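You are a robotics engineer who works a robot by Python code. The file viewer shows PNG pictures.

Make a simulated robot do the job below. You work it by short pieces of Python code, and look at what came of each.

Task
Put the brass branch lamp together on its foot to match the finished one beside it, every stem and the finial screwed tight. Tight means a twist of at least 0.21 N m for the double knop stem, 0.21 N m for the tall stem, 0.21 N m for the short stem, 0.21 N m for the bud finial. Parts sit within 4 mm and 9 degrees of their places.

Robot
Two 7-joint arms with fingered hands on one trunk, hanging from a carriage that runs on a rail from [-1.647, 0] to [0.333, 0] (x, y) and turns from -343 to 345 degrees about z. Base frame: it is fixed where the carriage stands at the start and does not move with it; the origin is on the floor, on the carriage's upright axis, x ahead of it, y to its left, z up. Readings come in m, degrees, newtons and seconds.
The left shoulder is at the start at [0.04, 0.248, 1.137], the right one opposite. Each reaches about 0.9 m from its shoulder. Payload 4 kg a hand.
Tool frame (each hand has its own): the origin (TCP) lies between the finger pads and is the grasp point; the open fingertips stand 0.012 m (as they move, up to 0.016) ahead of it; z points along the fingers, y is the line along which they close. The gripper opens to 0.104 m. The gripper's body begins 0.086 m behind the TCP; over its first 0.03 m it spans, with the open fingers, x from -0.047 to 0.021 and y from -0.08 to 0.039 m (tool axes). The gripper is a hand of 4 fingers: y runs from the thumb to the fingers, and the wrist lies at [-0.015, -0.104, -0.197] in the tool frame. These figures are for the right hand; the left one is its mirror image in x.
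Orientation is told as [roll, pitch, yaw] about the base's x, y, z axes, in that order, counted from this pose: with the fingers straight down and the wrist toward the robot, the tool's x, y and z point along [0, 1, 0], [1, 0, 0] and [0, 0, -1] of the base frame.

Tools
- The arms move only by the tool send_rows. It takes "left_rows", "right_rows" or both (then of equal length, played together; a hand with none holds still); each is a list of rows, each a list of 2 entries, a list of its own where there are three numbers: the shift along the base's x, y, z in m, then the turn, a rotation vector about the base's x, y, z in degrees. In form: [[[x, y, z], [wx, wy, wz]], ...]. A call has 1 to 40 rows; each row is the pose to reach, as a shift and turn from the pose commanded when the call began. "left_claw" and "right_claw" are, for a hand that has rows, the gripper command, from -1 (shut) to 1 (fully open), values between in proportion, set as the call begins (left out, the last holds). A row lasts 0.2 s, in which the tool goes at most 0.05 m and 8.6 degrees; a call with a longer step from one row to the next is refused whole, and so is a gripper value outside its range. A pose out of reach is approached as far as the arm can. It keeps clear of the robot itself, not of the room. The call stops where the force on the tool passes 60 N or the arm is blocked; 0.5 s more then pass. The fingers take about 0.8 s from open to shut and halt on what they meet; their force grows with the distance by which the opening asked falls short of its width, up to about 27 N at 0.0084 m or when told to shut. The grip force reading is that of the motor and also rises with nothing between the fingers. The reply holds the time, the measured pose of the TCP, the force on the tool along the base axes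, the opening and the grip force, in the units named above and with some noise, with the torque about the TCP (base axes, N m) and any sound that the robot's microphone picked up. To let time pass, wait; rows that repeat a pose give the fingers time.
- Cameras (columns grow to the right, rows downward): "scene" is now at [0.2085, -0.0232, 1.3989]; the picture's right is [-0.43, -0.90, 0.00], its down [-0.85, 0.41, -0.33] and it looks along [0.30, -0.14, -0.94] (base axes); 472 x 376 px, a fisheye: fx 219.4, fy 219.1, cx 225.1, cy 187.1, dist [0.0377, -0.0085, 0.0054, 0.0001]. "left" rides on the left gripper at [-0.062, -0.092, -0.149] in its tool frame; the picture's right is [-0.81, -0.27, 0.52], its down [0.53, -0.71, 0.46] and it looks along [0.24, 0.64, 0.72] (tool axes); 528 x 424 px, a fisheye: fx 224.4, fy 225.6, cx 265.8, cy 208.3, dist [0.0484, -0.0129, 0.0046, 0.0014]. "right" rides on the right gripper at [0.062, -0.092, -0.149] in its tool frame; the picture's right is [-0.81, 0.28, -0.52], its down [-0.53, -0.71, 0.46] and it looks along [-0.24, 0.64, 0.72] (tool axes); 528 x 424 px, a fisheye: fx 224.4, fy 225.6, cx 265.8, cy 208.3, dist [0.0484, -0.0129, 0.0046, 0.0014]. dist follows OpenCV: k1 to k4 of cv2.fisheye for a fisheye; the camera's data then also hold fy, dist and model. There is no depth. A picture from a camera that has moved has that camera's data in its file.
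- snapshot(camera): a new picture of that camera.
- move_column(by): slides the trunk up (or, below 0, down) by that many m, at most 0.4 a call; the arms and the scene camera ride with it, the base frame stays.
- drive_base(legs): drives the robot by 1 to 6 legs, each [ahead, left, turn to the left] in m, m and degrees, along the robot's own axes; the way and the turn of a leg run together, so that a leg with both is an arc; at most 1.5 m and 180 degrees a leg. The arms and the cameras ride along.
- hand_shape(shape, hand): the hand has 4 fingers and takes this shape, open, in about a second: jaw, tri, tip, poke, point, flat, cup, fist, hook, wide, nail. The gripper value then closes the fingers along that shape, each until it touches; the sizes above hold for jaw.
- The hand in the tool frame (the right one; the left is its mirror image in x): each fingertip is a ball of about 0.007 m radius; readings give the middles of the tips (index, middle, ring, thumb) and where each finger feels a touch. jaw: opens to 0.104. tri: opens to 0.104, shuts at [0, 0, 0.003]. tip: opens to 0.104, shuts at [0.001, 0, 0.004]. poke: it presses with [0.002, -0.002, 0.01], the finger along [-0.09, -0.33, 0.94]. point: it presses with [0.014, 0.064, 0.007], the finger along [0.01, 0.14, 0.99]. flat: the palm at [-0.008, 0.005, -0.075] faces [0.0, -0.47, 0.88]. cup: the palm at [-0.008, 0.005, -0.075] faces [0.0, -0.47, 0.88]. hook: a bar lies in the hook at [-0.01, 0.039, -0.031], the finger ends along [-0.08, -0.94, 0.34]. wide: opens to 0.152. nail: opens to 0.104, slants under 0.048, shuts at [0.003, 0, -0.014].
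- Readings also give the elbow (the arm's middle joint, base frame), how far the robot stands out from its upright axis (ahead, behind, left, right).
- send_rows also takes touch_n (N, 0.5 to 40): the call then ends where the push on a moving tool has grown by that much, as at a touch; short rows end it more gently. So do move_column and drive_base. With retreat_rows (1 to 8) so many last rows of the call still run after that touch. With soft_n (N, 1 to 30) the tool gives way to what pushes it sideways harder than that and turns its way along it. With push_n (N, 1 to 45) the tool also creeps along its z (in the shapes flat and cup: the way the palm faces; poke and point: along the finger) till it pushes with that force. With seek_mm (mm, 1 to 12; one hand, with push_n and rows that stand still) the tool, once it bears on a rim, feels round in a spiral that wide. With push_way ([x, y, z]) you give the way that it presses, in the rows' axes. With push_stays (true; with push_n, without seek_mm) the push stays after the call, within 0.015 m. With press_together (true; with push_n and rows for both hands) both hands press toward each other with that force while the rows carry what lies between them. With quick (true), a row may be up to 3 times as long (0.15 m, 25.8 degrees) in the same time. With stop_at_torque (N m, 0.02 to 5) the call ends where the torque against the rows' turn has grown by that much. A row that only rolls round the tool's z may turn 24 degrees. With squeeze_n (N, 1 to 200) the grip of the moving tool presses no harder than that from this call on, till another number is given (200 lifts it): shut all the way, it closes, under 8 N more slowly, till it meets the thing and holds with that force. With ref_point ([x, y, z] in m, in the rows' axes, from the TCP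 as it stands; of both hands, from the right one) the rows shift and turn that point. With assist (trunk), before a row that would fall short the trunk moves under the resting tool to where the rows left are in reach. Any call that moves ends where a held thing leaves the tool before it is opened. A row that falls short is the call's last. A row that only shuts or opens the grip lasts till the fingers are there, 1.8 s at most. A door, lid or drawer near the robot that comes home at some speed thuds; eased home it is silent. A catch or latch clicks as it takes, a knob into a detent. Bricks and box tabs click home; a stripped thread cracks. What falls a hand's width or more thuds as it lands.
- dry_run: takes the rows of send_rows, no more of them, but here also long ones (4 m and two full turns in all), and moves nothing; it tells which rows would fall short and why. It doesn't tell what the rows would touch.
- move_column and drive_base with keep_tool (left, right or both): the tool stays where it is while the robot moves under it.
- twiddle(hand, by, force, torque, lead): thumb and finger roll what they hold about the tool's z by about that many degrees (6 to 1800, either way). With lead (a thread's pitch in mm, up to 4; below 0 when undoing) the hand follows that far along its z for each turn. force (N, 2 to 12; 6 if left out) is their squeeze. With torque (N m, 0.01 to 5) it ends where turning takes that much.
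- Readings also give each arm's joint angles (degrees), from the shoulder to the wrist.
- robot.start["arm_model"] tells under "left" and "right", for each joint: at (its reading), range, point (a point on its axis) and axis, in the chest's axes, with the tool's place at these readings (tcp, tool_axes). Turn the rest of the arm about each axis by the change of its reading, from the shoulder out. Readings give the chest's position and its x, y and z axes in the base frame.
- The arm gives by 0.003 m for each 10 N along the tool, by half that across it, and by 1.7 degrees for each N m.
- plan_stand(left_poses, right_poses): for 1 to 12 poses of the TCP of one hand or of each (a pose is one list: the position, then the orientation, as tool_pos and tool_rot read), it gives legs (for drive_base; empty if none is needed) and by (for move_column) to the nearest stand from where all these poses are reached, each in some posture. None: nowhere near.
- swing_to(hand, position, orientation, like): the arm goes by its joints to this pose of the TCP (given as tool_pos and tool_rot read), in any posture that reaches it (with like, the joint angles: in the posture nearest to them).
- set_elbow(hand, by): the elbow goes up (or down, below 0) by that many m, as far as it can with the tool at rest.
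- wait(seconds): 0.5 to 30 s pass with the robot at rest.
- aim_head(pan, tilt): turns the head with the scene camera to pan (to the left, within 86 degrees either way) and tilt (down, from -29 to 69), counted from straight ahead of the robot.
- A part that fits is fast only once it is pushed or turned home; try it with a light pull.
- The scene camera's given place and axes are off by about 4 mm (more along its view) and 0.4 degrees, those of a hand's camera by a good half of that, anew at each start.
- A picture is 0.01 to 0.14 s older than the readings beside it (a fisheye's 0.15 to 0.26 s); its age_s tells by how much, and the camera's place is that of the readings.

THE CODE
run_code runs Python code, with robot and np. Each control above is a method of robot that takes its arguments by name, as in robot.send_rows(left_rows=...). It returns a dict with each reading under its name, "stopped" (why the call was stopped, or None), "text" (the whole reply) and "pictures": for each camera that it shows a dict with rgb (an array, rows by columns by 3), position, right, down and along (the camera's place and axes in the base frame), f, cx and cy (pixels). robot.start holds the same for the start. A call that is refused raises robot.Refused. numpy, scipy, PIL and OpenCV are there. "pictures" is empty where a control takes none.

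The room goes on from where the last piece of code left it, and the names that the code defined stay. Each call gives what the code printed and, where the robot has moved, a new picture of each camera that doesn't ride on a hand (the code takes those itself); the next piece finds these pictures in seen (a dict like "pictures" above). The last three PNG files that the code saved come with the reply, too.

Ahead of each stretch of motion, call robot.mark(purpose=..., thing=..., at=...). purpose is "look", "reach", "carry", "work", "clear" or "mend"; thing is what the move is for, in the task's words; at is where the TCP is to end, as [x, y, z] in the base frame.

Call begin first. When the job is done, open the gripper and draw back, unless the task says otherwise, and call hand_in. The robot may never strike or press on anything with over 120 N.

Request:
begin()

```text
The code runs in /workdir/runs/start0.
clock: 0.0
left_tool_pos: [0.4107, 0.3637, 1.0843]
left_tool_rot: [0.0, 0.0, 0.0]
left_force: [0.6, 0.4, 0.6]
left_torque: [0.0, 0.02, -0.01]
left_width: 0.1038
left_finger_force: 0.1
left_shape: jaw
left_fingertips: [[-0.0057, 0.0584, 0.0025], [0.0112, 0.0592, 0.0044], [0.0276, 0.0592, -0.0004], [-0.0002, -0.0592, 0.0019]]
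left_joint angles: [12.7, 77.8, 20.3, 132.3, 78.8, -94.2, 37.3]
left_elbow: [0.0799, 0.5672, 1.0899]
right_tool_pos: [0.5381, -0.038, 1.0316]
right_tool_rot: [0.0, 0.0, 0.0]
right_force: [0.4, 0.0, -0.2]
right_torque: [-0.03, -0.01, -0.01]
right_width: 0.1035
right_finger_force: 0.0
right_shape: jaw
right_fingertips: [[0.0064, 0.0573, 0.0032], [-0.0105, 0.0591, 0.0047], [-0.0279, 0.0584, 0.0003], [0.0, -0.0595, 0.002]]
right_joint angles: [94.3, 30.3, -80.3, 107.6, -118.9, 91.1, -105.4]
right_elbow: [0.3314, -0.388, 1.1647]
trunk travel left (down, up): [-0.259, 0.504]
robot x, y, heading: [-0.0006, 0.0016, 0.0]
stands out: [0.615, 0.094, 0.645, 0.452]
chest position: [0.0013, 0.0001, 1.1371]
chest axes: [[1.0, 0.0, 0.0], [0.0, 1.0, 0.0], [0.0, 0.0, 1.0]]
head pan, tilt: [-25.6, 70.7]
at 0 s; pictures: scene
```

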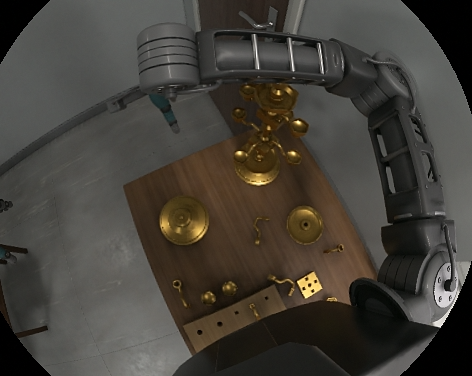

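```python
import numpy as np, cv2
from PIL import Image
print(robot.start.keys())
for k,v in robot.start.items():
    if k not in('pictures','text'): print(k,v)
for c,p in robot.start['pictures'].items():
    print(c,{k:v for k,v in p.items() if k!='rgb'})
def save(p,name,s=3,box=None):
    im=Image.fromarray(p['rgb'])
    if box: im=im.crop(box)
    im=im.resize((int(im.width*s),int(im.height*s)),Image.LANCZOS); im.save(name)
P={}
for c in ['scene','left','right']:
    r=robot.snapshot(camera=c)
    P[c]=r['pictures'][c]
    print(c,{k:v for k,v in P[c].items() if k!='rgb'})
    save(P[c],c+'.png',3 if c=='scene' else 2)
```

```text
dict_keys(['stopped', 'text', 'clock', 'left_tool_pos', 'left_tool_rot', 'left_force', 'left_torque', 'left_width', 'left_finger_force', 'left_shape', 'left_fingertips', 'left_joint angles', 'left_elbow', 'right_tool_pos', 'right_tool_rot', 'right_force', 'right_torque', 'right_width', 'right_finger_force', 'right_shape', 'right_fingertips', 'right_joint angles', 'right_elbow', 'trunk travel left (down, up)', 'robot x, y, heading', 'stands out', 'chest position', 'chest axes', 'head pan, tilt', 'pictures', 'arm_model'])
stopped None
clock 0.0
left_tool_pos [0.4107, 0.3637, 1.0843]
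left_tool_rot [0.0, 0.0, 0.0]
left_force [0.6, 0.4, 0.6]
left_torque [0.0, 0.02, -0.01]
left_width 0.1038
left_finger_force 0.1
left_shape jaw
left_fingertips [[-0.0057, 0.0584, 0.0025], [0.0112, 0.0592, 0.0044], [0.0276, 0.0592, -0.0004], [-0.0002, -0.0592, 0.0019]]
left_joint angles [12.7, 77.8, 20.3, 132.3, 78.8, -94.2, 37.3]
left_elbow [0.0799, 0.5672, 1.0899]
right_tool_pos [0.5381, -0.038, 1.0316]
right_tool_rot [0.0, 0.0, 0.0]
right_force [0.4, 0.0, -0.2]
right_torque [-0.03, -0.01, -0.01]
right_width 0.1035
right_finger_force 0.0
right_shape jaw
right_fingertips [[0.0064, 0.0573, 0.0032], [-0.0105, 0.0591, 0.0047], [-0.0279, 0.0584, 0.0003], [0.0, -0.0595, 0.002]]
right_joint angles [94.3, 30.3, -80.3, 107.6, -118.9, 91.1, -105.4]
right_elbow [0.3314, -0.388, 1.1647]
trunk travel left (down, up) [-0.259, 0.504]
robot x, y, heading [-0.0006, 0.0016, 0.0]
stands out [0.615, 0.094, 0.645, 0.452]
chest position [0.0013, 0.0001, 1.1371]
chest axes [[1.0, 0.0, 0.0], [0.0, 1.0, 0.0], [0.0, 0.0, 1.0]]
head pan, tilt [-25.6, 70.7]
arm_model {'left': {'at': [12.74, 77.84, 20.31, 132.32, 78.83, -94.19, 37.3], 'range': [[-66.0, 170.0], [-23.0, 147.0], [-147.0, 147.0], [2.0, 144.0], [-164.0, 164.0], [-115.0, 115.0], [-172.0, 172.0]], 'point': [[0.04, 0.1765, 0.0], [0.04, 0.2483, 0.0], [0.0445, 0.3434, -0.02], [0.0809, 0.5677, -0.0501], [0.1657, 0.5235, 0.0166], [0.3067, 0.3791, 0.1448], [0.3398, 0.3791, 0.1008]], 'axis': [[0.0, -1.0, 0.0], [0.9754, 0.0, 0.2205], [-0.0464, -0.9776, 0.2055], [0.5407, -0.1975, -0.8177], [-0.5898, 0.604, -0.536], [-0.4837, -0.7957, -0.3646], [-0.6018, -0.0001, 0.7986]], 'slides': [False, False, False, False, False, False, False], 'tcp': [0.4111, 0.3641, -0.0525], 'tool_axes': [[-0.0003, 1.0, -0.0001], [1.0, 0.0003, 0.0], [0.0, -0.0001, -1.0]]}, 'right':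 {'at': [94.26, 30.29, -80.31, 107.62, -118.93, 91.14, -105.39], 'range': [[-66.0, 170.0], [-23.0, 147.0], [-147.0, 147.0], [2.0, 144.0], [-164.0, 164.0], [-115.0, 115.0], [-172.0, 172.0]], 'point': [[0.04, -0.1765, 0.0], [0.04, -0.2483, 0.0], [0.1238, -0.2974, 0.0063], [0.3343, -0.3858, 0.0272], [0.3865, -0.2842, 0.0507], [0.4343, -0.0538, 0.0927], [0.4674, -0.0538, 0.0488]], 'axis': [[0.0, -1.0, 0.0], [0.0744, 0.0, -0.9972], [0.8611, -0.5044, 0.0642], [-0.158, -0.1454, 0.9767], [0.2, 0.9639, 0.1758], [-0.7699, 0.2656, -0.5802], [0.6019, 0.0002, -0.7986]], 'slides': [False, False, False, False, False, False, False], 'tcp': [0.5387, -0.0388, -0.1045], 'tool_axes': [[0.0, 1.0, 0.0003], [1.0, 0.0, 0.0001], [0.0001, 0.0003, -1.0]]}}
scene {'position': array([ 0.2085, -0.0232,  1.3989]), 'right': array([-0.432 , -0.9019,  0.    ]), 'down': array([-0.8512,  0.4078, -0.3304]), 'along': array([ 0.298 , -0.1427, -0.9439]), 'f': 219.4, 'cx': 225.1, 'cy': 187.1, 'fy': 219.1, 'dist': array([ 0.0377, -0.0085,  0.0054,  0.0001]), 'model': 'fisheye', 'age_s': 0.211}
right {'position': array([0.4458, 0.0228, 1.1809]), 'right': array([ 0.2744, -0.8108,  0.5169]), 'down': array([-0.7144, -0.5318, -0.4548]), 'along': array([ 0.6437, -0.2444, -0.7252]), 'f': 224.4, 'cx': 265.8, 'cy': 208.3, 'fy': 225.6, 'dist': array([ 0.0484, -0.0129,  0.0046,  0.0014]), 'model': 'fisheye', 'age_s': 0.179}
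left {'position': array([0.3195, 0.3022, 1.2324]), 'right': array([-0.2748, -0.8097, -0.5184]), 'down': array([-0.712 ,  0.5337, -0.4562]), 'along': array([ 0.6461,  0.2438, -0.7232]), 'f': 224.4, 'cx': 265.8, 'cy': 208.3, 'fy': 225.6, 'dist': array([ 0.0484, -0.0129,  0.0046,  0.0014]), 'model': 'fisheye', 'age_s': 0.191}
scene {'position': array([ 0.2085, -0.0232,  1.3989]), 'right': array([-0.432 , -0.9019,  0.    ]), 'down': array([-0.8512,  0.4078, -0.3304]), 'along': array([ 0.298 , -0.1427, -0.9439]), 'f': 219.4, 'cx': 225.1, 'cy': 187.1, 'fy': 219.1, 'dist': array([ 0.0377, -0.0085,  0.0054,  0.0001]), 'model': 'fisheye', 'age_s': 0.211}
left {'position': array([0.3195, 0.3022, 1.2324]), 'right': array([-0.2748, -0.8097, -0.5184]), 'down': array([-0.712 ,  0.5337, -0.4562]), 'along': array([ 0.6461,  0.2438, -0.7232]), 'f': 224.4, 'cx': 265.8, 'cy': 208.3, 'fy': 225.6, 'dist': array([ 0.0484, -0.0129,  0.0046,  0.0014]), 'model': 'fisheye', 'age_s': 0.191}
right {'position': array([0.4458, 0.0228, 1.1809]), 'right': array([ 0.2744, -0.8108,  0.5169]), 'down': array([-0.7144, -0.5318, -0.4548]), 'along': array([ 0.6437, -0.2444, -0.7252]), 'f': 224.4, 'cx': 265.8, 'cy': 208.3, 'fy': 225.6, 'dist': array([ 0.0484, -0.0129,  0.0046,  0.0014]), 'model': 'fisheye', 'age_s': 0.179}
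at 0 s; pictures: scene.png, left.png, right.png
```

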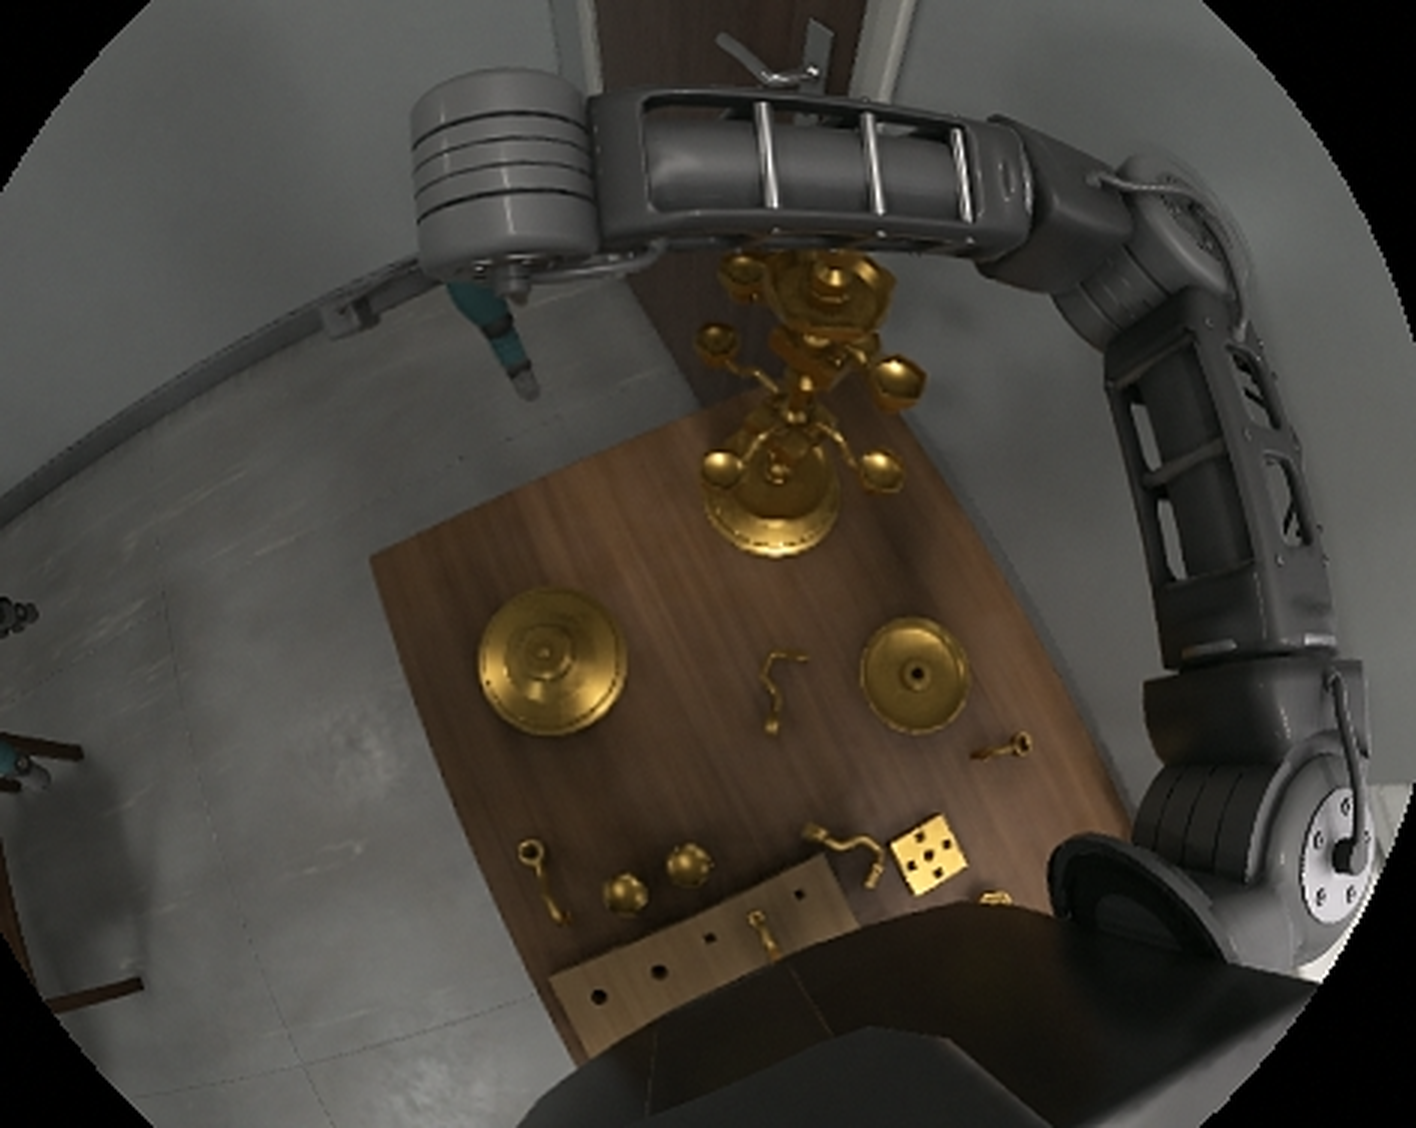

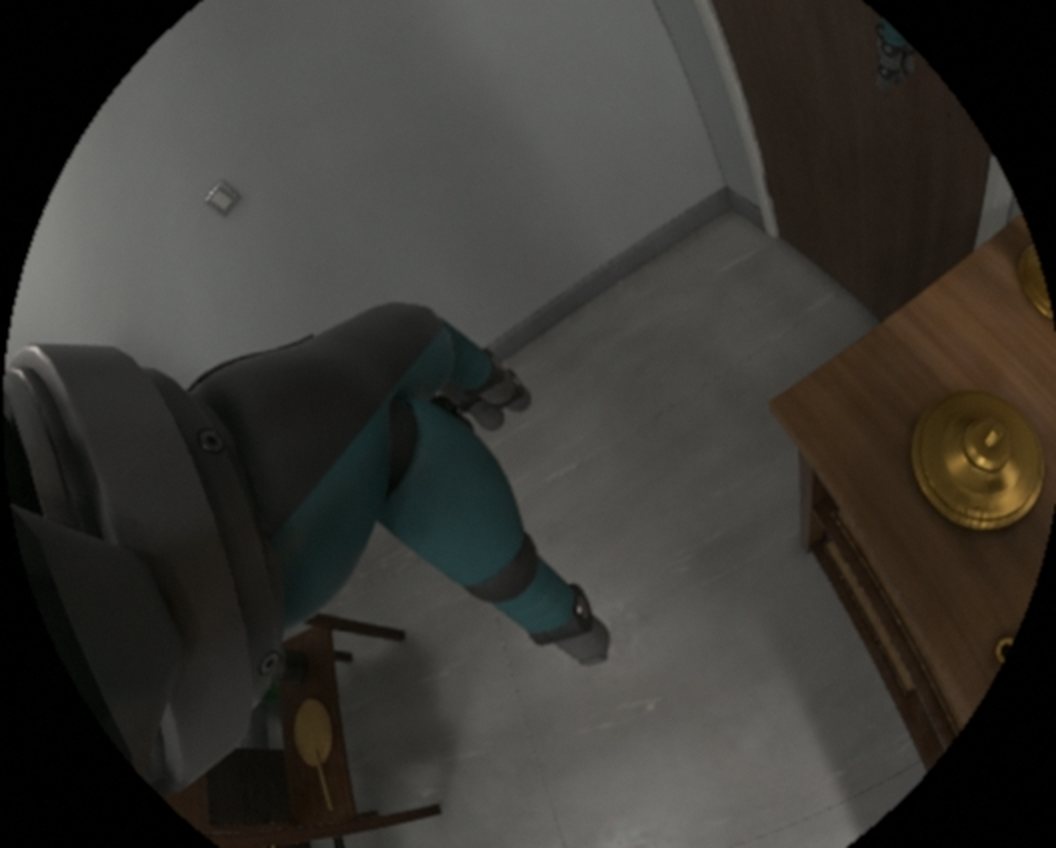

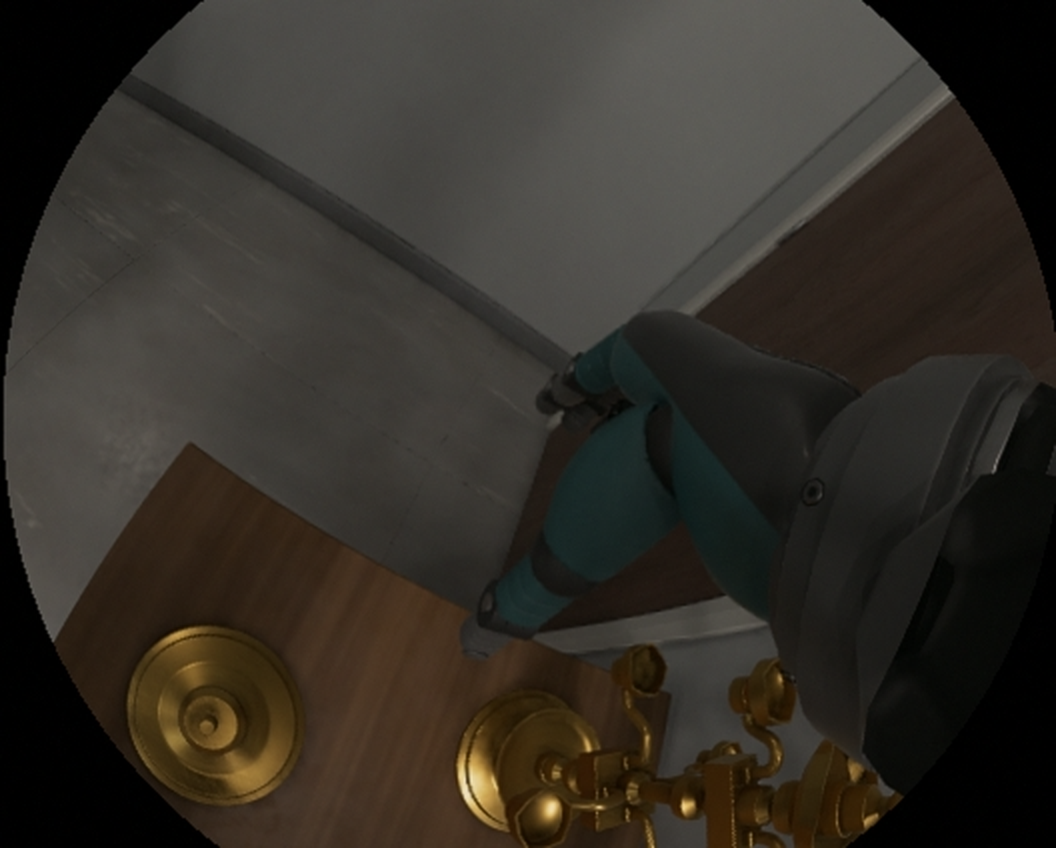

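```python
import numpy as np, cv2, pickle
from scipy.spatial.transform import Rotation as Rot
from PIL import Image, ImageDraw
def Rm(p): return np.array([p['right'],p['down'],p['along']])
def ray(p,u,v):
    x=(u-p['cx'])/p['f']; y=(v-p['cy'])/p['fy']
    td=np.hypot(x,y); k=p['dist']; th=td
    for i in range(20):
        t2=th*th
        f=th*(1+k[0]*t2+k[1]*t2**2+k[2]*t2**3+k[3]*t2**4)-td
        d=1+3*k[0]*t2+5*k[1]*t2**2+7*k[2]*t2**3+9*k[3]*t2**4
        th=th-f/d
    s=np.sin(th)/np.maximum(td,1e-9)
    d=np.stack([x*s,y*s,np.cos(th)],-1)
    return d@Rm(p)
def proj(p,X):
    X=np.asarray(X,float)
    c=(X-p['position'])@Rm(p).T
    r=np.hypot(c[...,0],c[...,1]); th=np.arctan2(r,c[...,2]); k=p['dist']; t2=th*th
    td=th*(1+k[0]*t2+k[1]*t2**2+k[2]*t2**3+k[3]*t2**4)
    s=td/np.maximum(r,1e-9)
    return np.stack([p['cx']+p['f']*c[...,0]*s,p['cy']+p['fy']*c[...,1]*s],-1)
def onz(p,u,v,z):
    d=ray(p,u,v); return p['position']+d*(z-p['position'][2])/d[2]
def tri(obs):
    A=np.zeros((3,3));b=np.zeros(3)
    for p,u,v in obs:
        d=ray(p,u,v);M=np.eye(3)-np.outer(d,d);A+=M;b+=M@p['position']
    X=np.linalg.solve(A,b)
    return X,[np.round(proj(p,X)-[u,v],1) for p,u,v in obs]
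def snap(c,n=6):
    ps=[robot.snapshot(camera=c)['pictures'][c] for i in range(n)]
    p=dict(ps[-1]); p['rgb']=np.mean([q['rgb'].astype(float) for q in ps],0)
    for k in('position','right','down','along'): p[k]=np.mean([q[k] for q in ps],0)
    return p
def toim(a,g=1.0):
    a=np.clip(np.asarray(a,float)/255,0,1)**(1/g)
    return Image.fromarray((a*255+.5).astype(np.uint8))
def save(p,name,s=3,box=None,g=1.3):
    im=toim(p['rgb'],g)
    if box: im=im.crop(box)
    im=im.resize((int(im.width*s),int(im.height*s)),Image.BICUBIC); im.save(name)
def ortho(p,z,x0,x1,y0,y1,res=0.0005,name=None,g=1.3,grid=0.05):
    # picture: up = +x, left = +y
    xs=np.arange(x1,x0,-res); ys=np.arange(y1,y0,-res)
    X,Y=np.meshgrid(xs,ys,indexing='ij')
    uv=proj(p,np.stack([X,Y,np.full_like(X,z)],-1)).astype(np.float32)
    a=cv2.remap(p['rgb'].astype(np.float32),uv[...,0],uv[...,1],cv2.INTER_CUBIC)
    im=toim(a,g)
    if grid:
        d=ImageDraw.Draw(im)
        for x in np.arange(np.ceil(x0/grid)*grid,x1,grid):
            r=(x1-x)/res; d.line([(0,r),(8,r)],fill=(0,255,255)); d.text((10,r-5),'%.3f'%x,fill=(0,255,255))
            for y in np.arange(np.ceil(y0/grid)*grid,y1,grid):
                c=(y1-y)/res; d.line([(c-2,r),(c+2,r)],fill=(0,255,255)); d.line([(c,r-2),(c,r+2)],fill=(0,255,255))
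        for y in np.arange(np.ceil(y0/grid)*grid,y1,grid):
            c=(y1-y)/res; d.line([(c,0),(c,8)],fill=(0,255,255)); d.text((c-15,10),'%.3f'%y,fill=(0,255,255))
    if name: im.save(name)
    return im
S0=snap('scene',10);L0=snap('left',10);R0=snap('right',10)
print('corner',tri([(S0,371/3,557/3),(L0,771/2,403/2),(R0,190/2,441/2)]))
print('foot top',tri([(S0,545/3,653/3),(L0,995/2,432/2),(R0,206/2,725/2)]))
save(S0,'a.png',8,(210,70,330,200))
save(S0,'b.png',6,(150,190,370,360))
save(R0,'c.png',6,(220,300,460,424))
```

```text
corner (array([0.56537382, 0.18509402, 0.74882955]), [array([-0.3,  0.2]), array([-0.5, -0.5]), array([0.3, 1. ])])
foot top (array([0.36977064, 0.03662352, 0.80697609]), [array([-1.1, -0.8]), array([-0. ,  1.4]), array([1.6, 1.9])])
at 0 s; pictures: a.png, b.png, c.png
```

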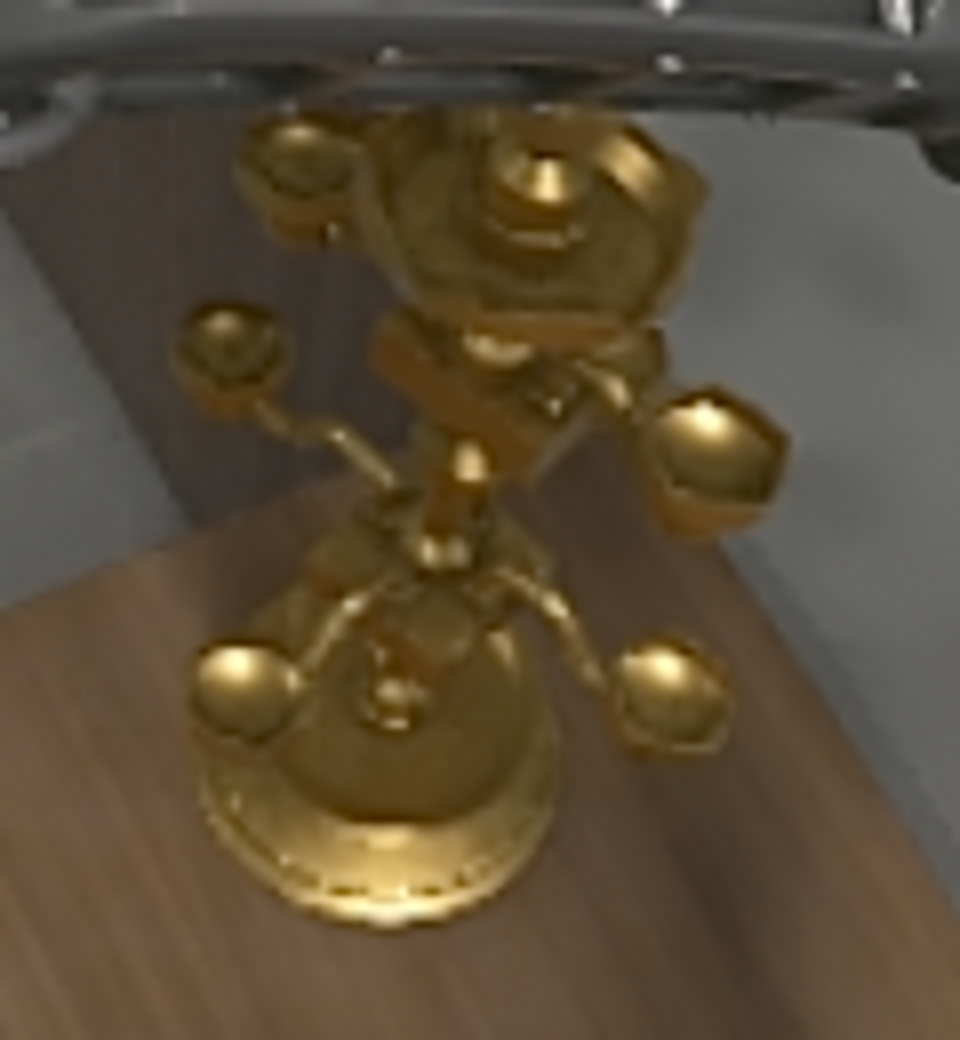

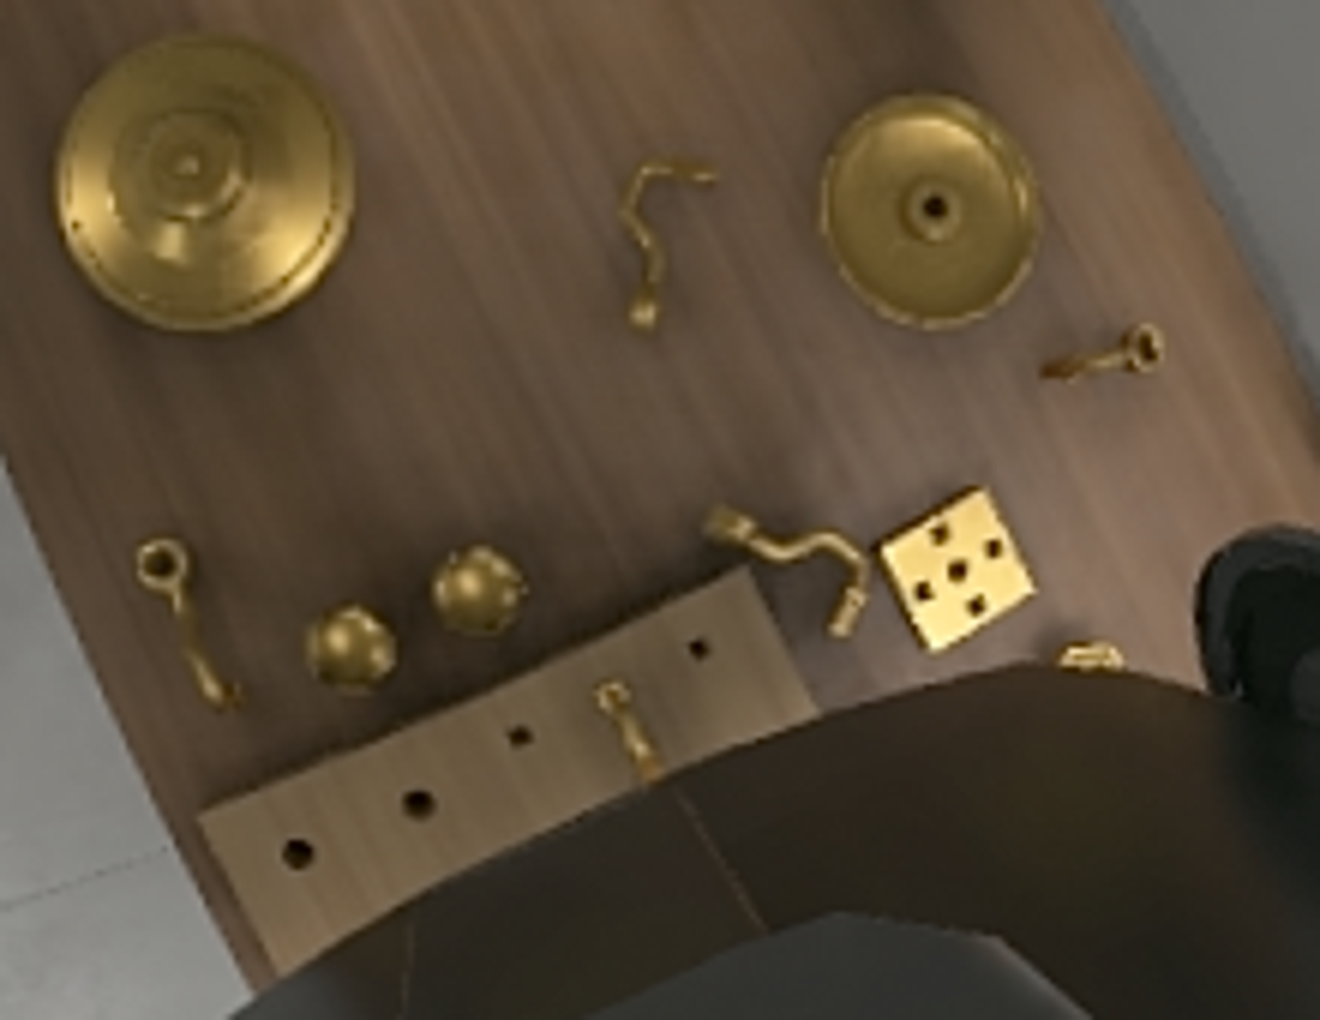

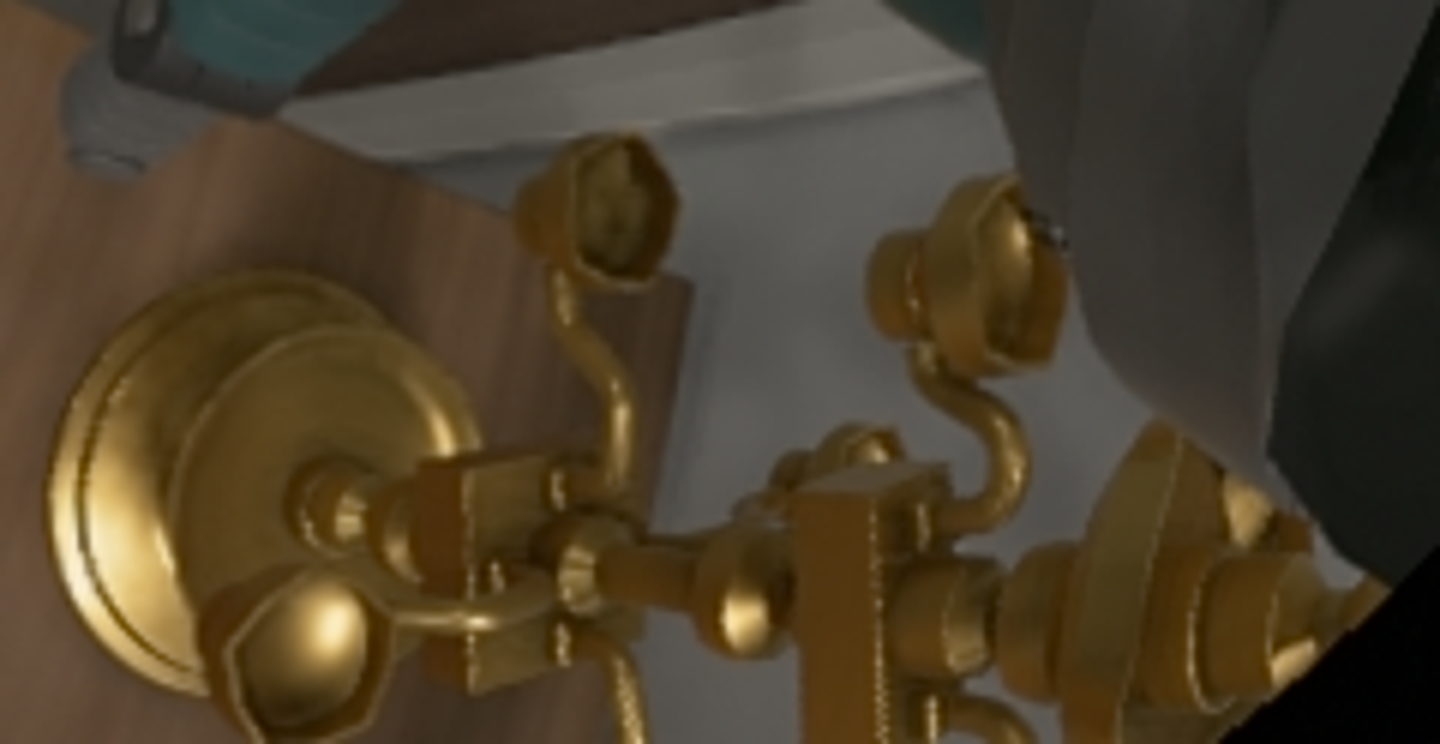

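```python
ortho(S0,0.75,-0.1,0.7,-0.55,0.3,0.0008,'a.png')
print('lamp base',onz(S0,770/3,490/3,0.76))
print(tri([(S0,210+230/8,70+345/8),(R0,220+615/6,300+205/6)]))
print(tri([(S0,210+245/8,70+690/8),(R0,220+305/6,300+655/6)]))
print(tri([(S0,210+300/8,70+160/8),(R0,220+1010/6,300+270/6)]))
print(tri([(S0,210+540/8,70+165/8),(R0,220+1300/6,300+620/6)]))
```

```text
lamp base [ 0.43969702 -0.24730038  0.76      ]
(array([ 0.52831074, -0.21651756,  0.928143  ]), [array([-0.1,  1. ]), array([ 1.6, -1. ])])
(array([ 0.40973693, -0.1597749 ,  0.92958403]), [array([-0.4,  0.9]), array([ 1.9, -0.6])])
(array([ 0.50616844, -0.22120021,  1.03676141]), [array([0. , 0.9]), array([ 1.3, -1.2])])
(array([ 0.44077651, -0.24757246,  1.08743211]), [array([0. , 0.9]), array([ 1.3, -1.2])])
at 0 s; pictures: a.png
```

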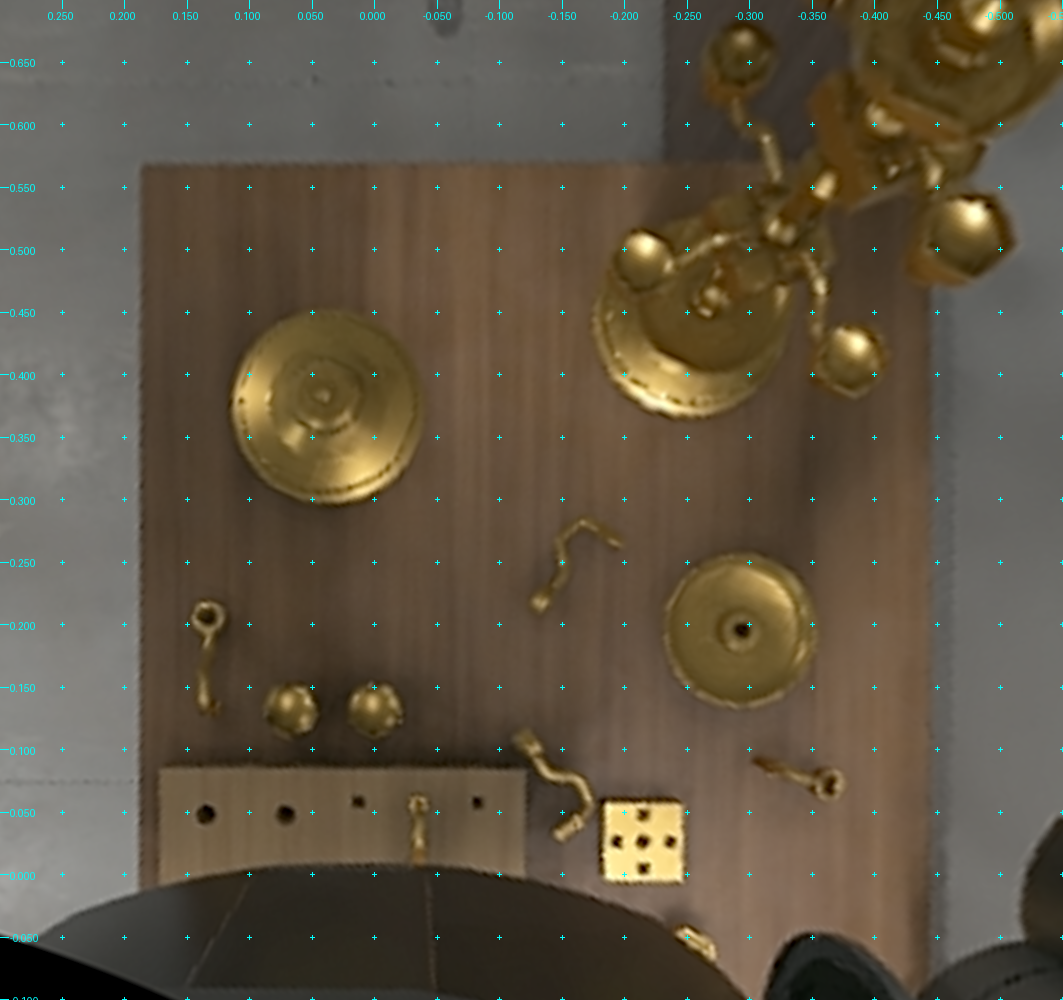

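```python
robot.mark(purpose="look",thing="lamp parts on the table",at=[0.19,-0.038,1.032])
r=robot.drive_base(legs=[[-0.35,0,0]])
print(r['text'])
S1=snap('scene',10);L1=snap('left',10);R1=snap('right',10)
save(S1,'a.png',3)
ortho(S1,0.75,-0.4,0.6,-0.55,0.3,0.0008,'b.png')
save(R1,'c.png',2.5)
```

```text
clock: 2.6
left_tool_pos: [0.06, 0.3641, 1.0834]
left_tool_rot: [0.0, 0.0, -0.1]
left_force: [0.0, -0.1, 0.3]
left_torque: [0.0, 0.02, -0.02]
left_width: 0.1038
left_finger_force: 0.0
left_shape: jaw
left_fingertips: [[-0.0057, 0.0584, 0.0025], [0.0112, 0.0592, 0.0044], [0.0276, 0.0592, -0.0004], [-0.0002, -0.0592, 0.0019]]
left_joint angles: [12.7, 77.8, 20.3, 132.3, 78.8, -94.2, 37.3]
left_elbow: [-0.271, 0.5697, 1.088]
right_tool_pos: [0.1868, -0.04, 1.0314]
right_tool_rot: [0.0, 0.0, -0.1]
right_force: [-0.2, -0.6, 0.3]
right_torque: [0.01, -0.01, -0.01]
right_width: 0.1035
right_finger_force: 0.0
right_shape: jaw
right_fingertips: [[0.0064, 0.0573, 0.0032], [-0.0105, 0.0591, 0.0047], [-0.0279, 0.0584, 0.0003], [0.0, -0.0595, 0.002]]
right_joint angles: [94.3, 30.3, -80.3, 107.6, -118.9, 91.1, -105.4]
right_elbow: [-0.017, -0.3857, 1.1635]
trunk travel left (down, up): [-0.259, 0.504]
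robot x, y, heading: [-0.3503, -0.002, -0.0]
stands out: [0.614, 0.094, 0.645, 0.452]
chest position: [-0.3516, 0.0004, 1.1366]
chest axes: [[1.0, -0.0012, -0.0004], [0.0012, 1.0, 0.0], [0.0004, 0.0, 1.0]]
head pan, tilt: [-25.6, 70.7]
at 3 s; pictures: scene, a.png, b.png, c.png
```

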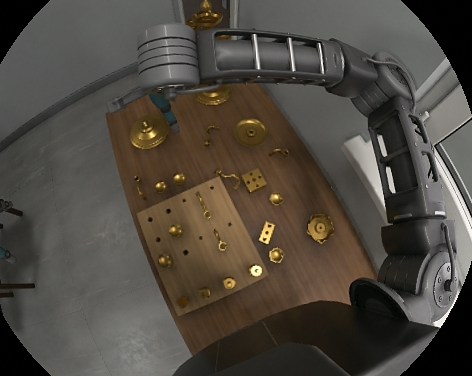

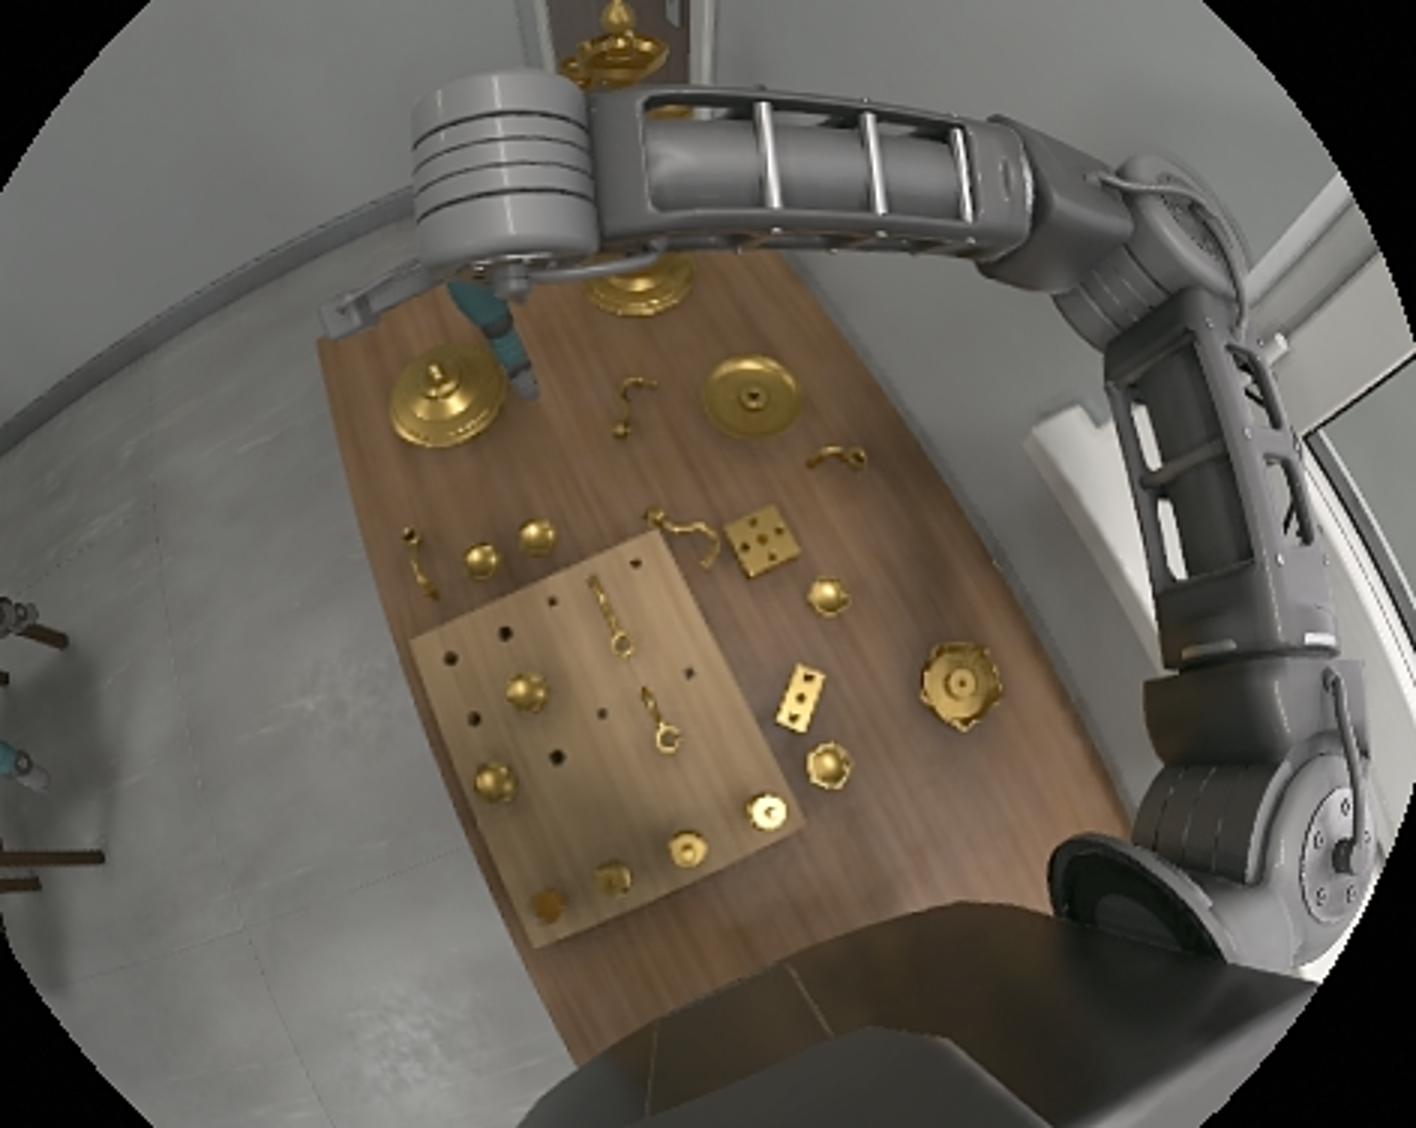

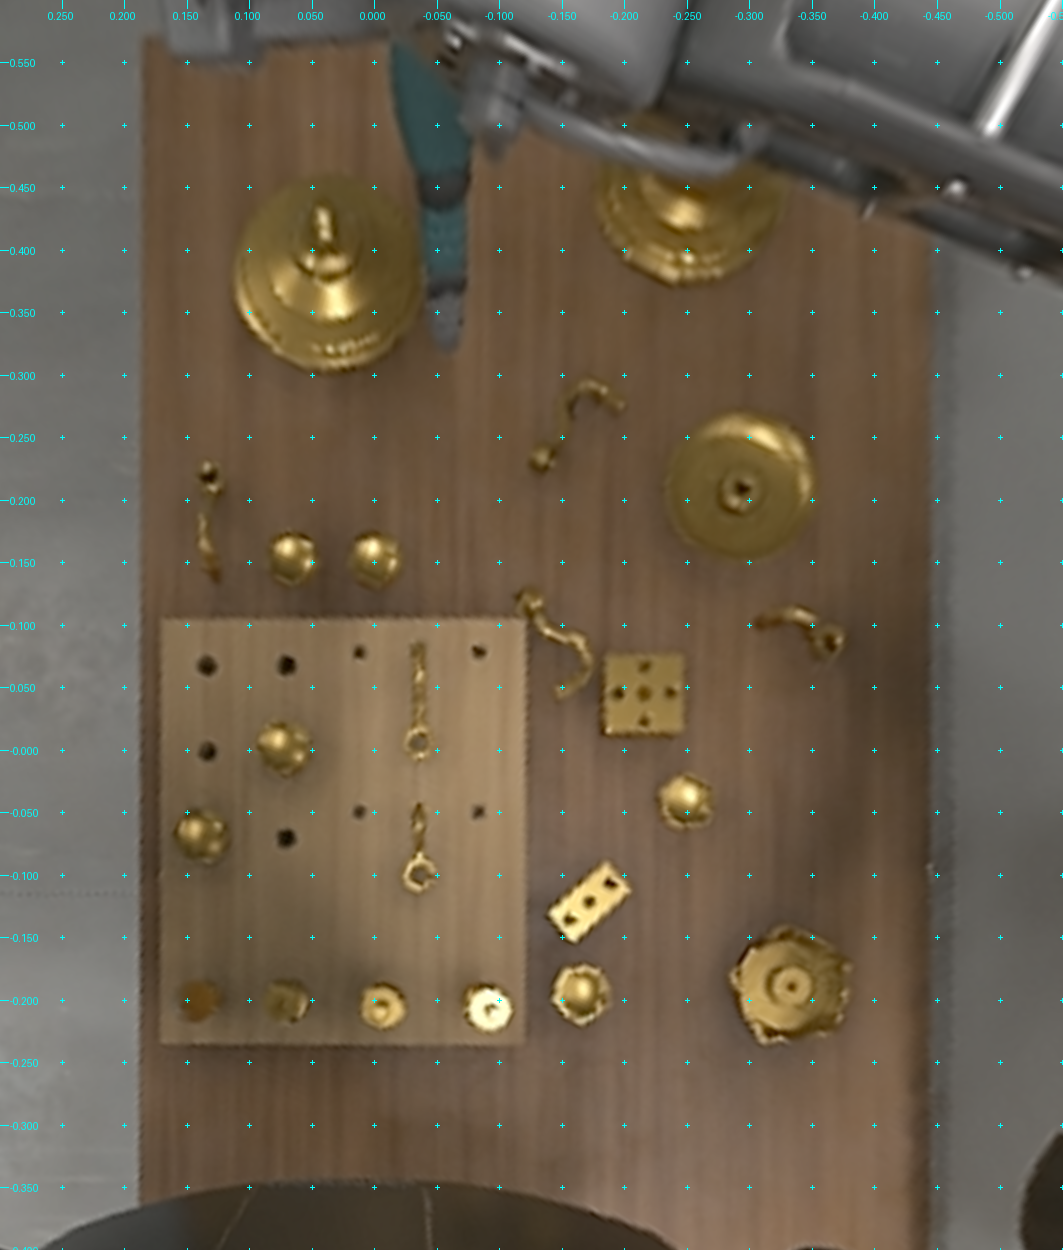

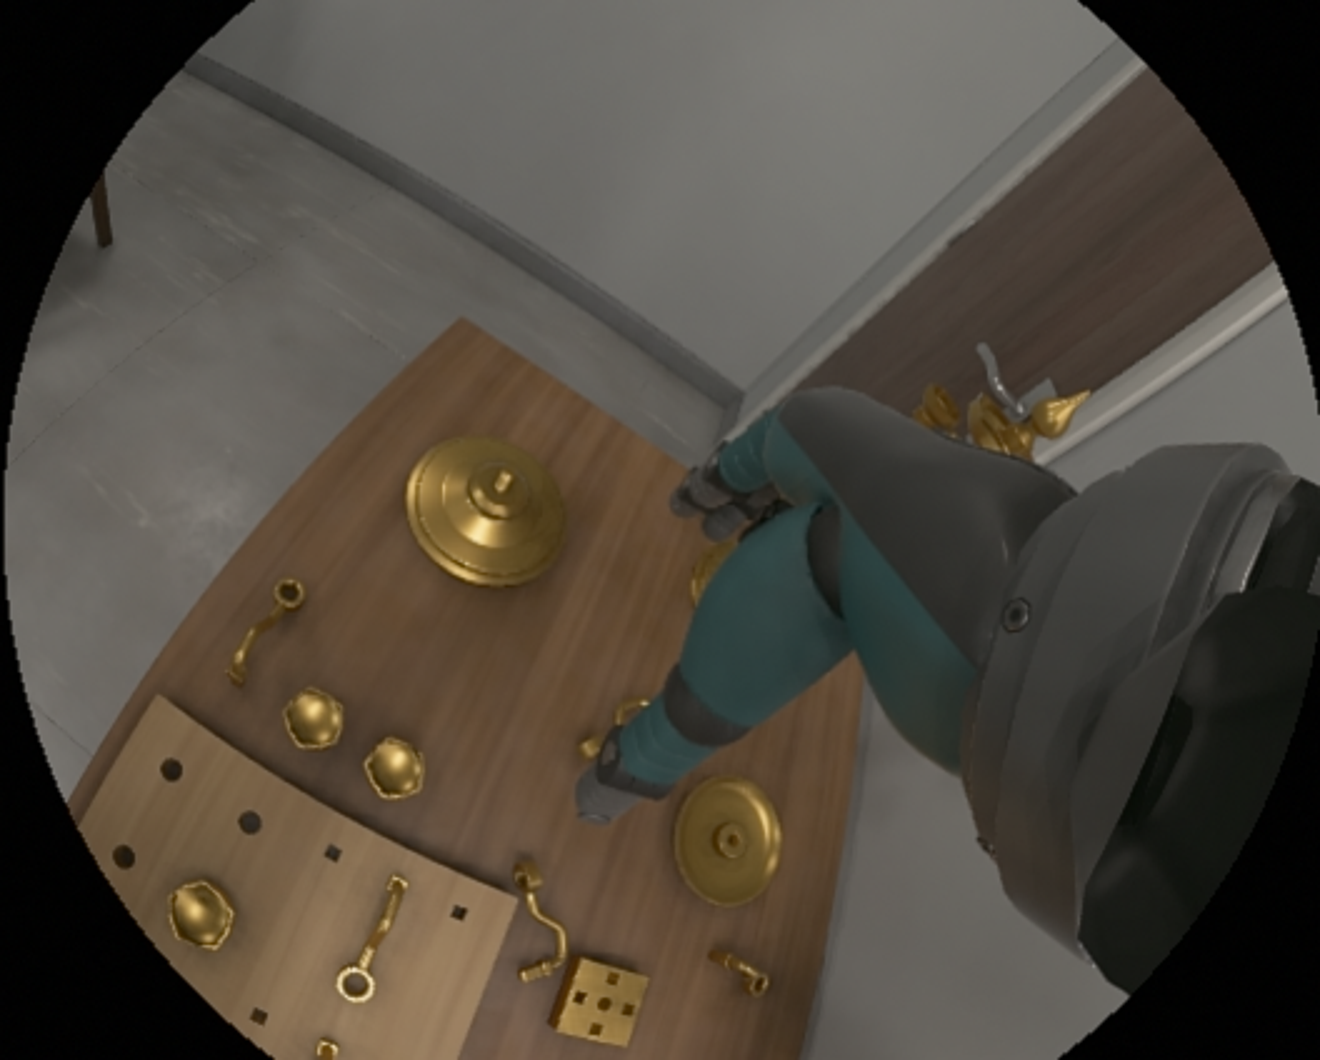

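```python
save(S1,'a.png',8,(125,190,285,325))
save(R1,'b.png',7,(60,160,240,340))
save(R1,'c.png',8,(120,270,330,424))
```

```text
at 3 s; pictures: a.png, b.png, c.png
```

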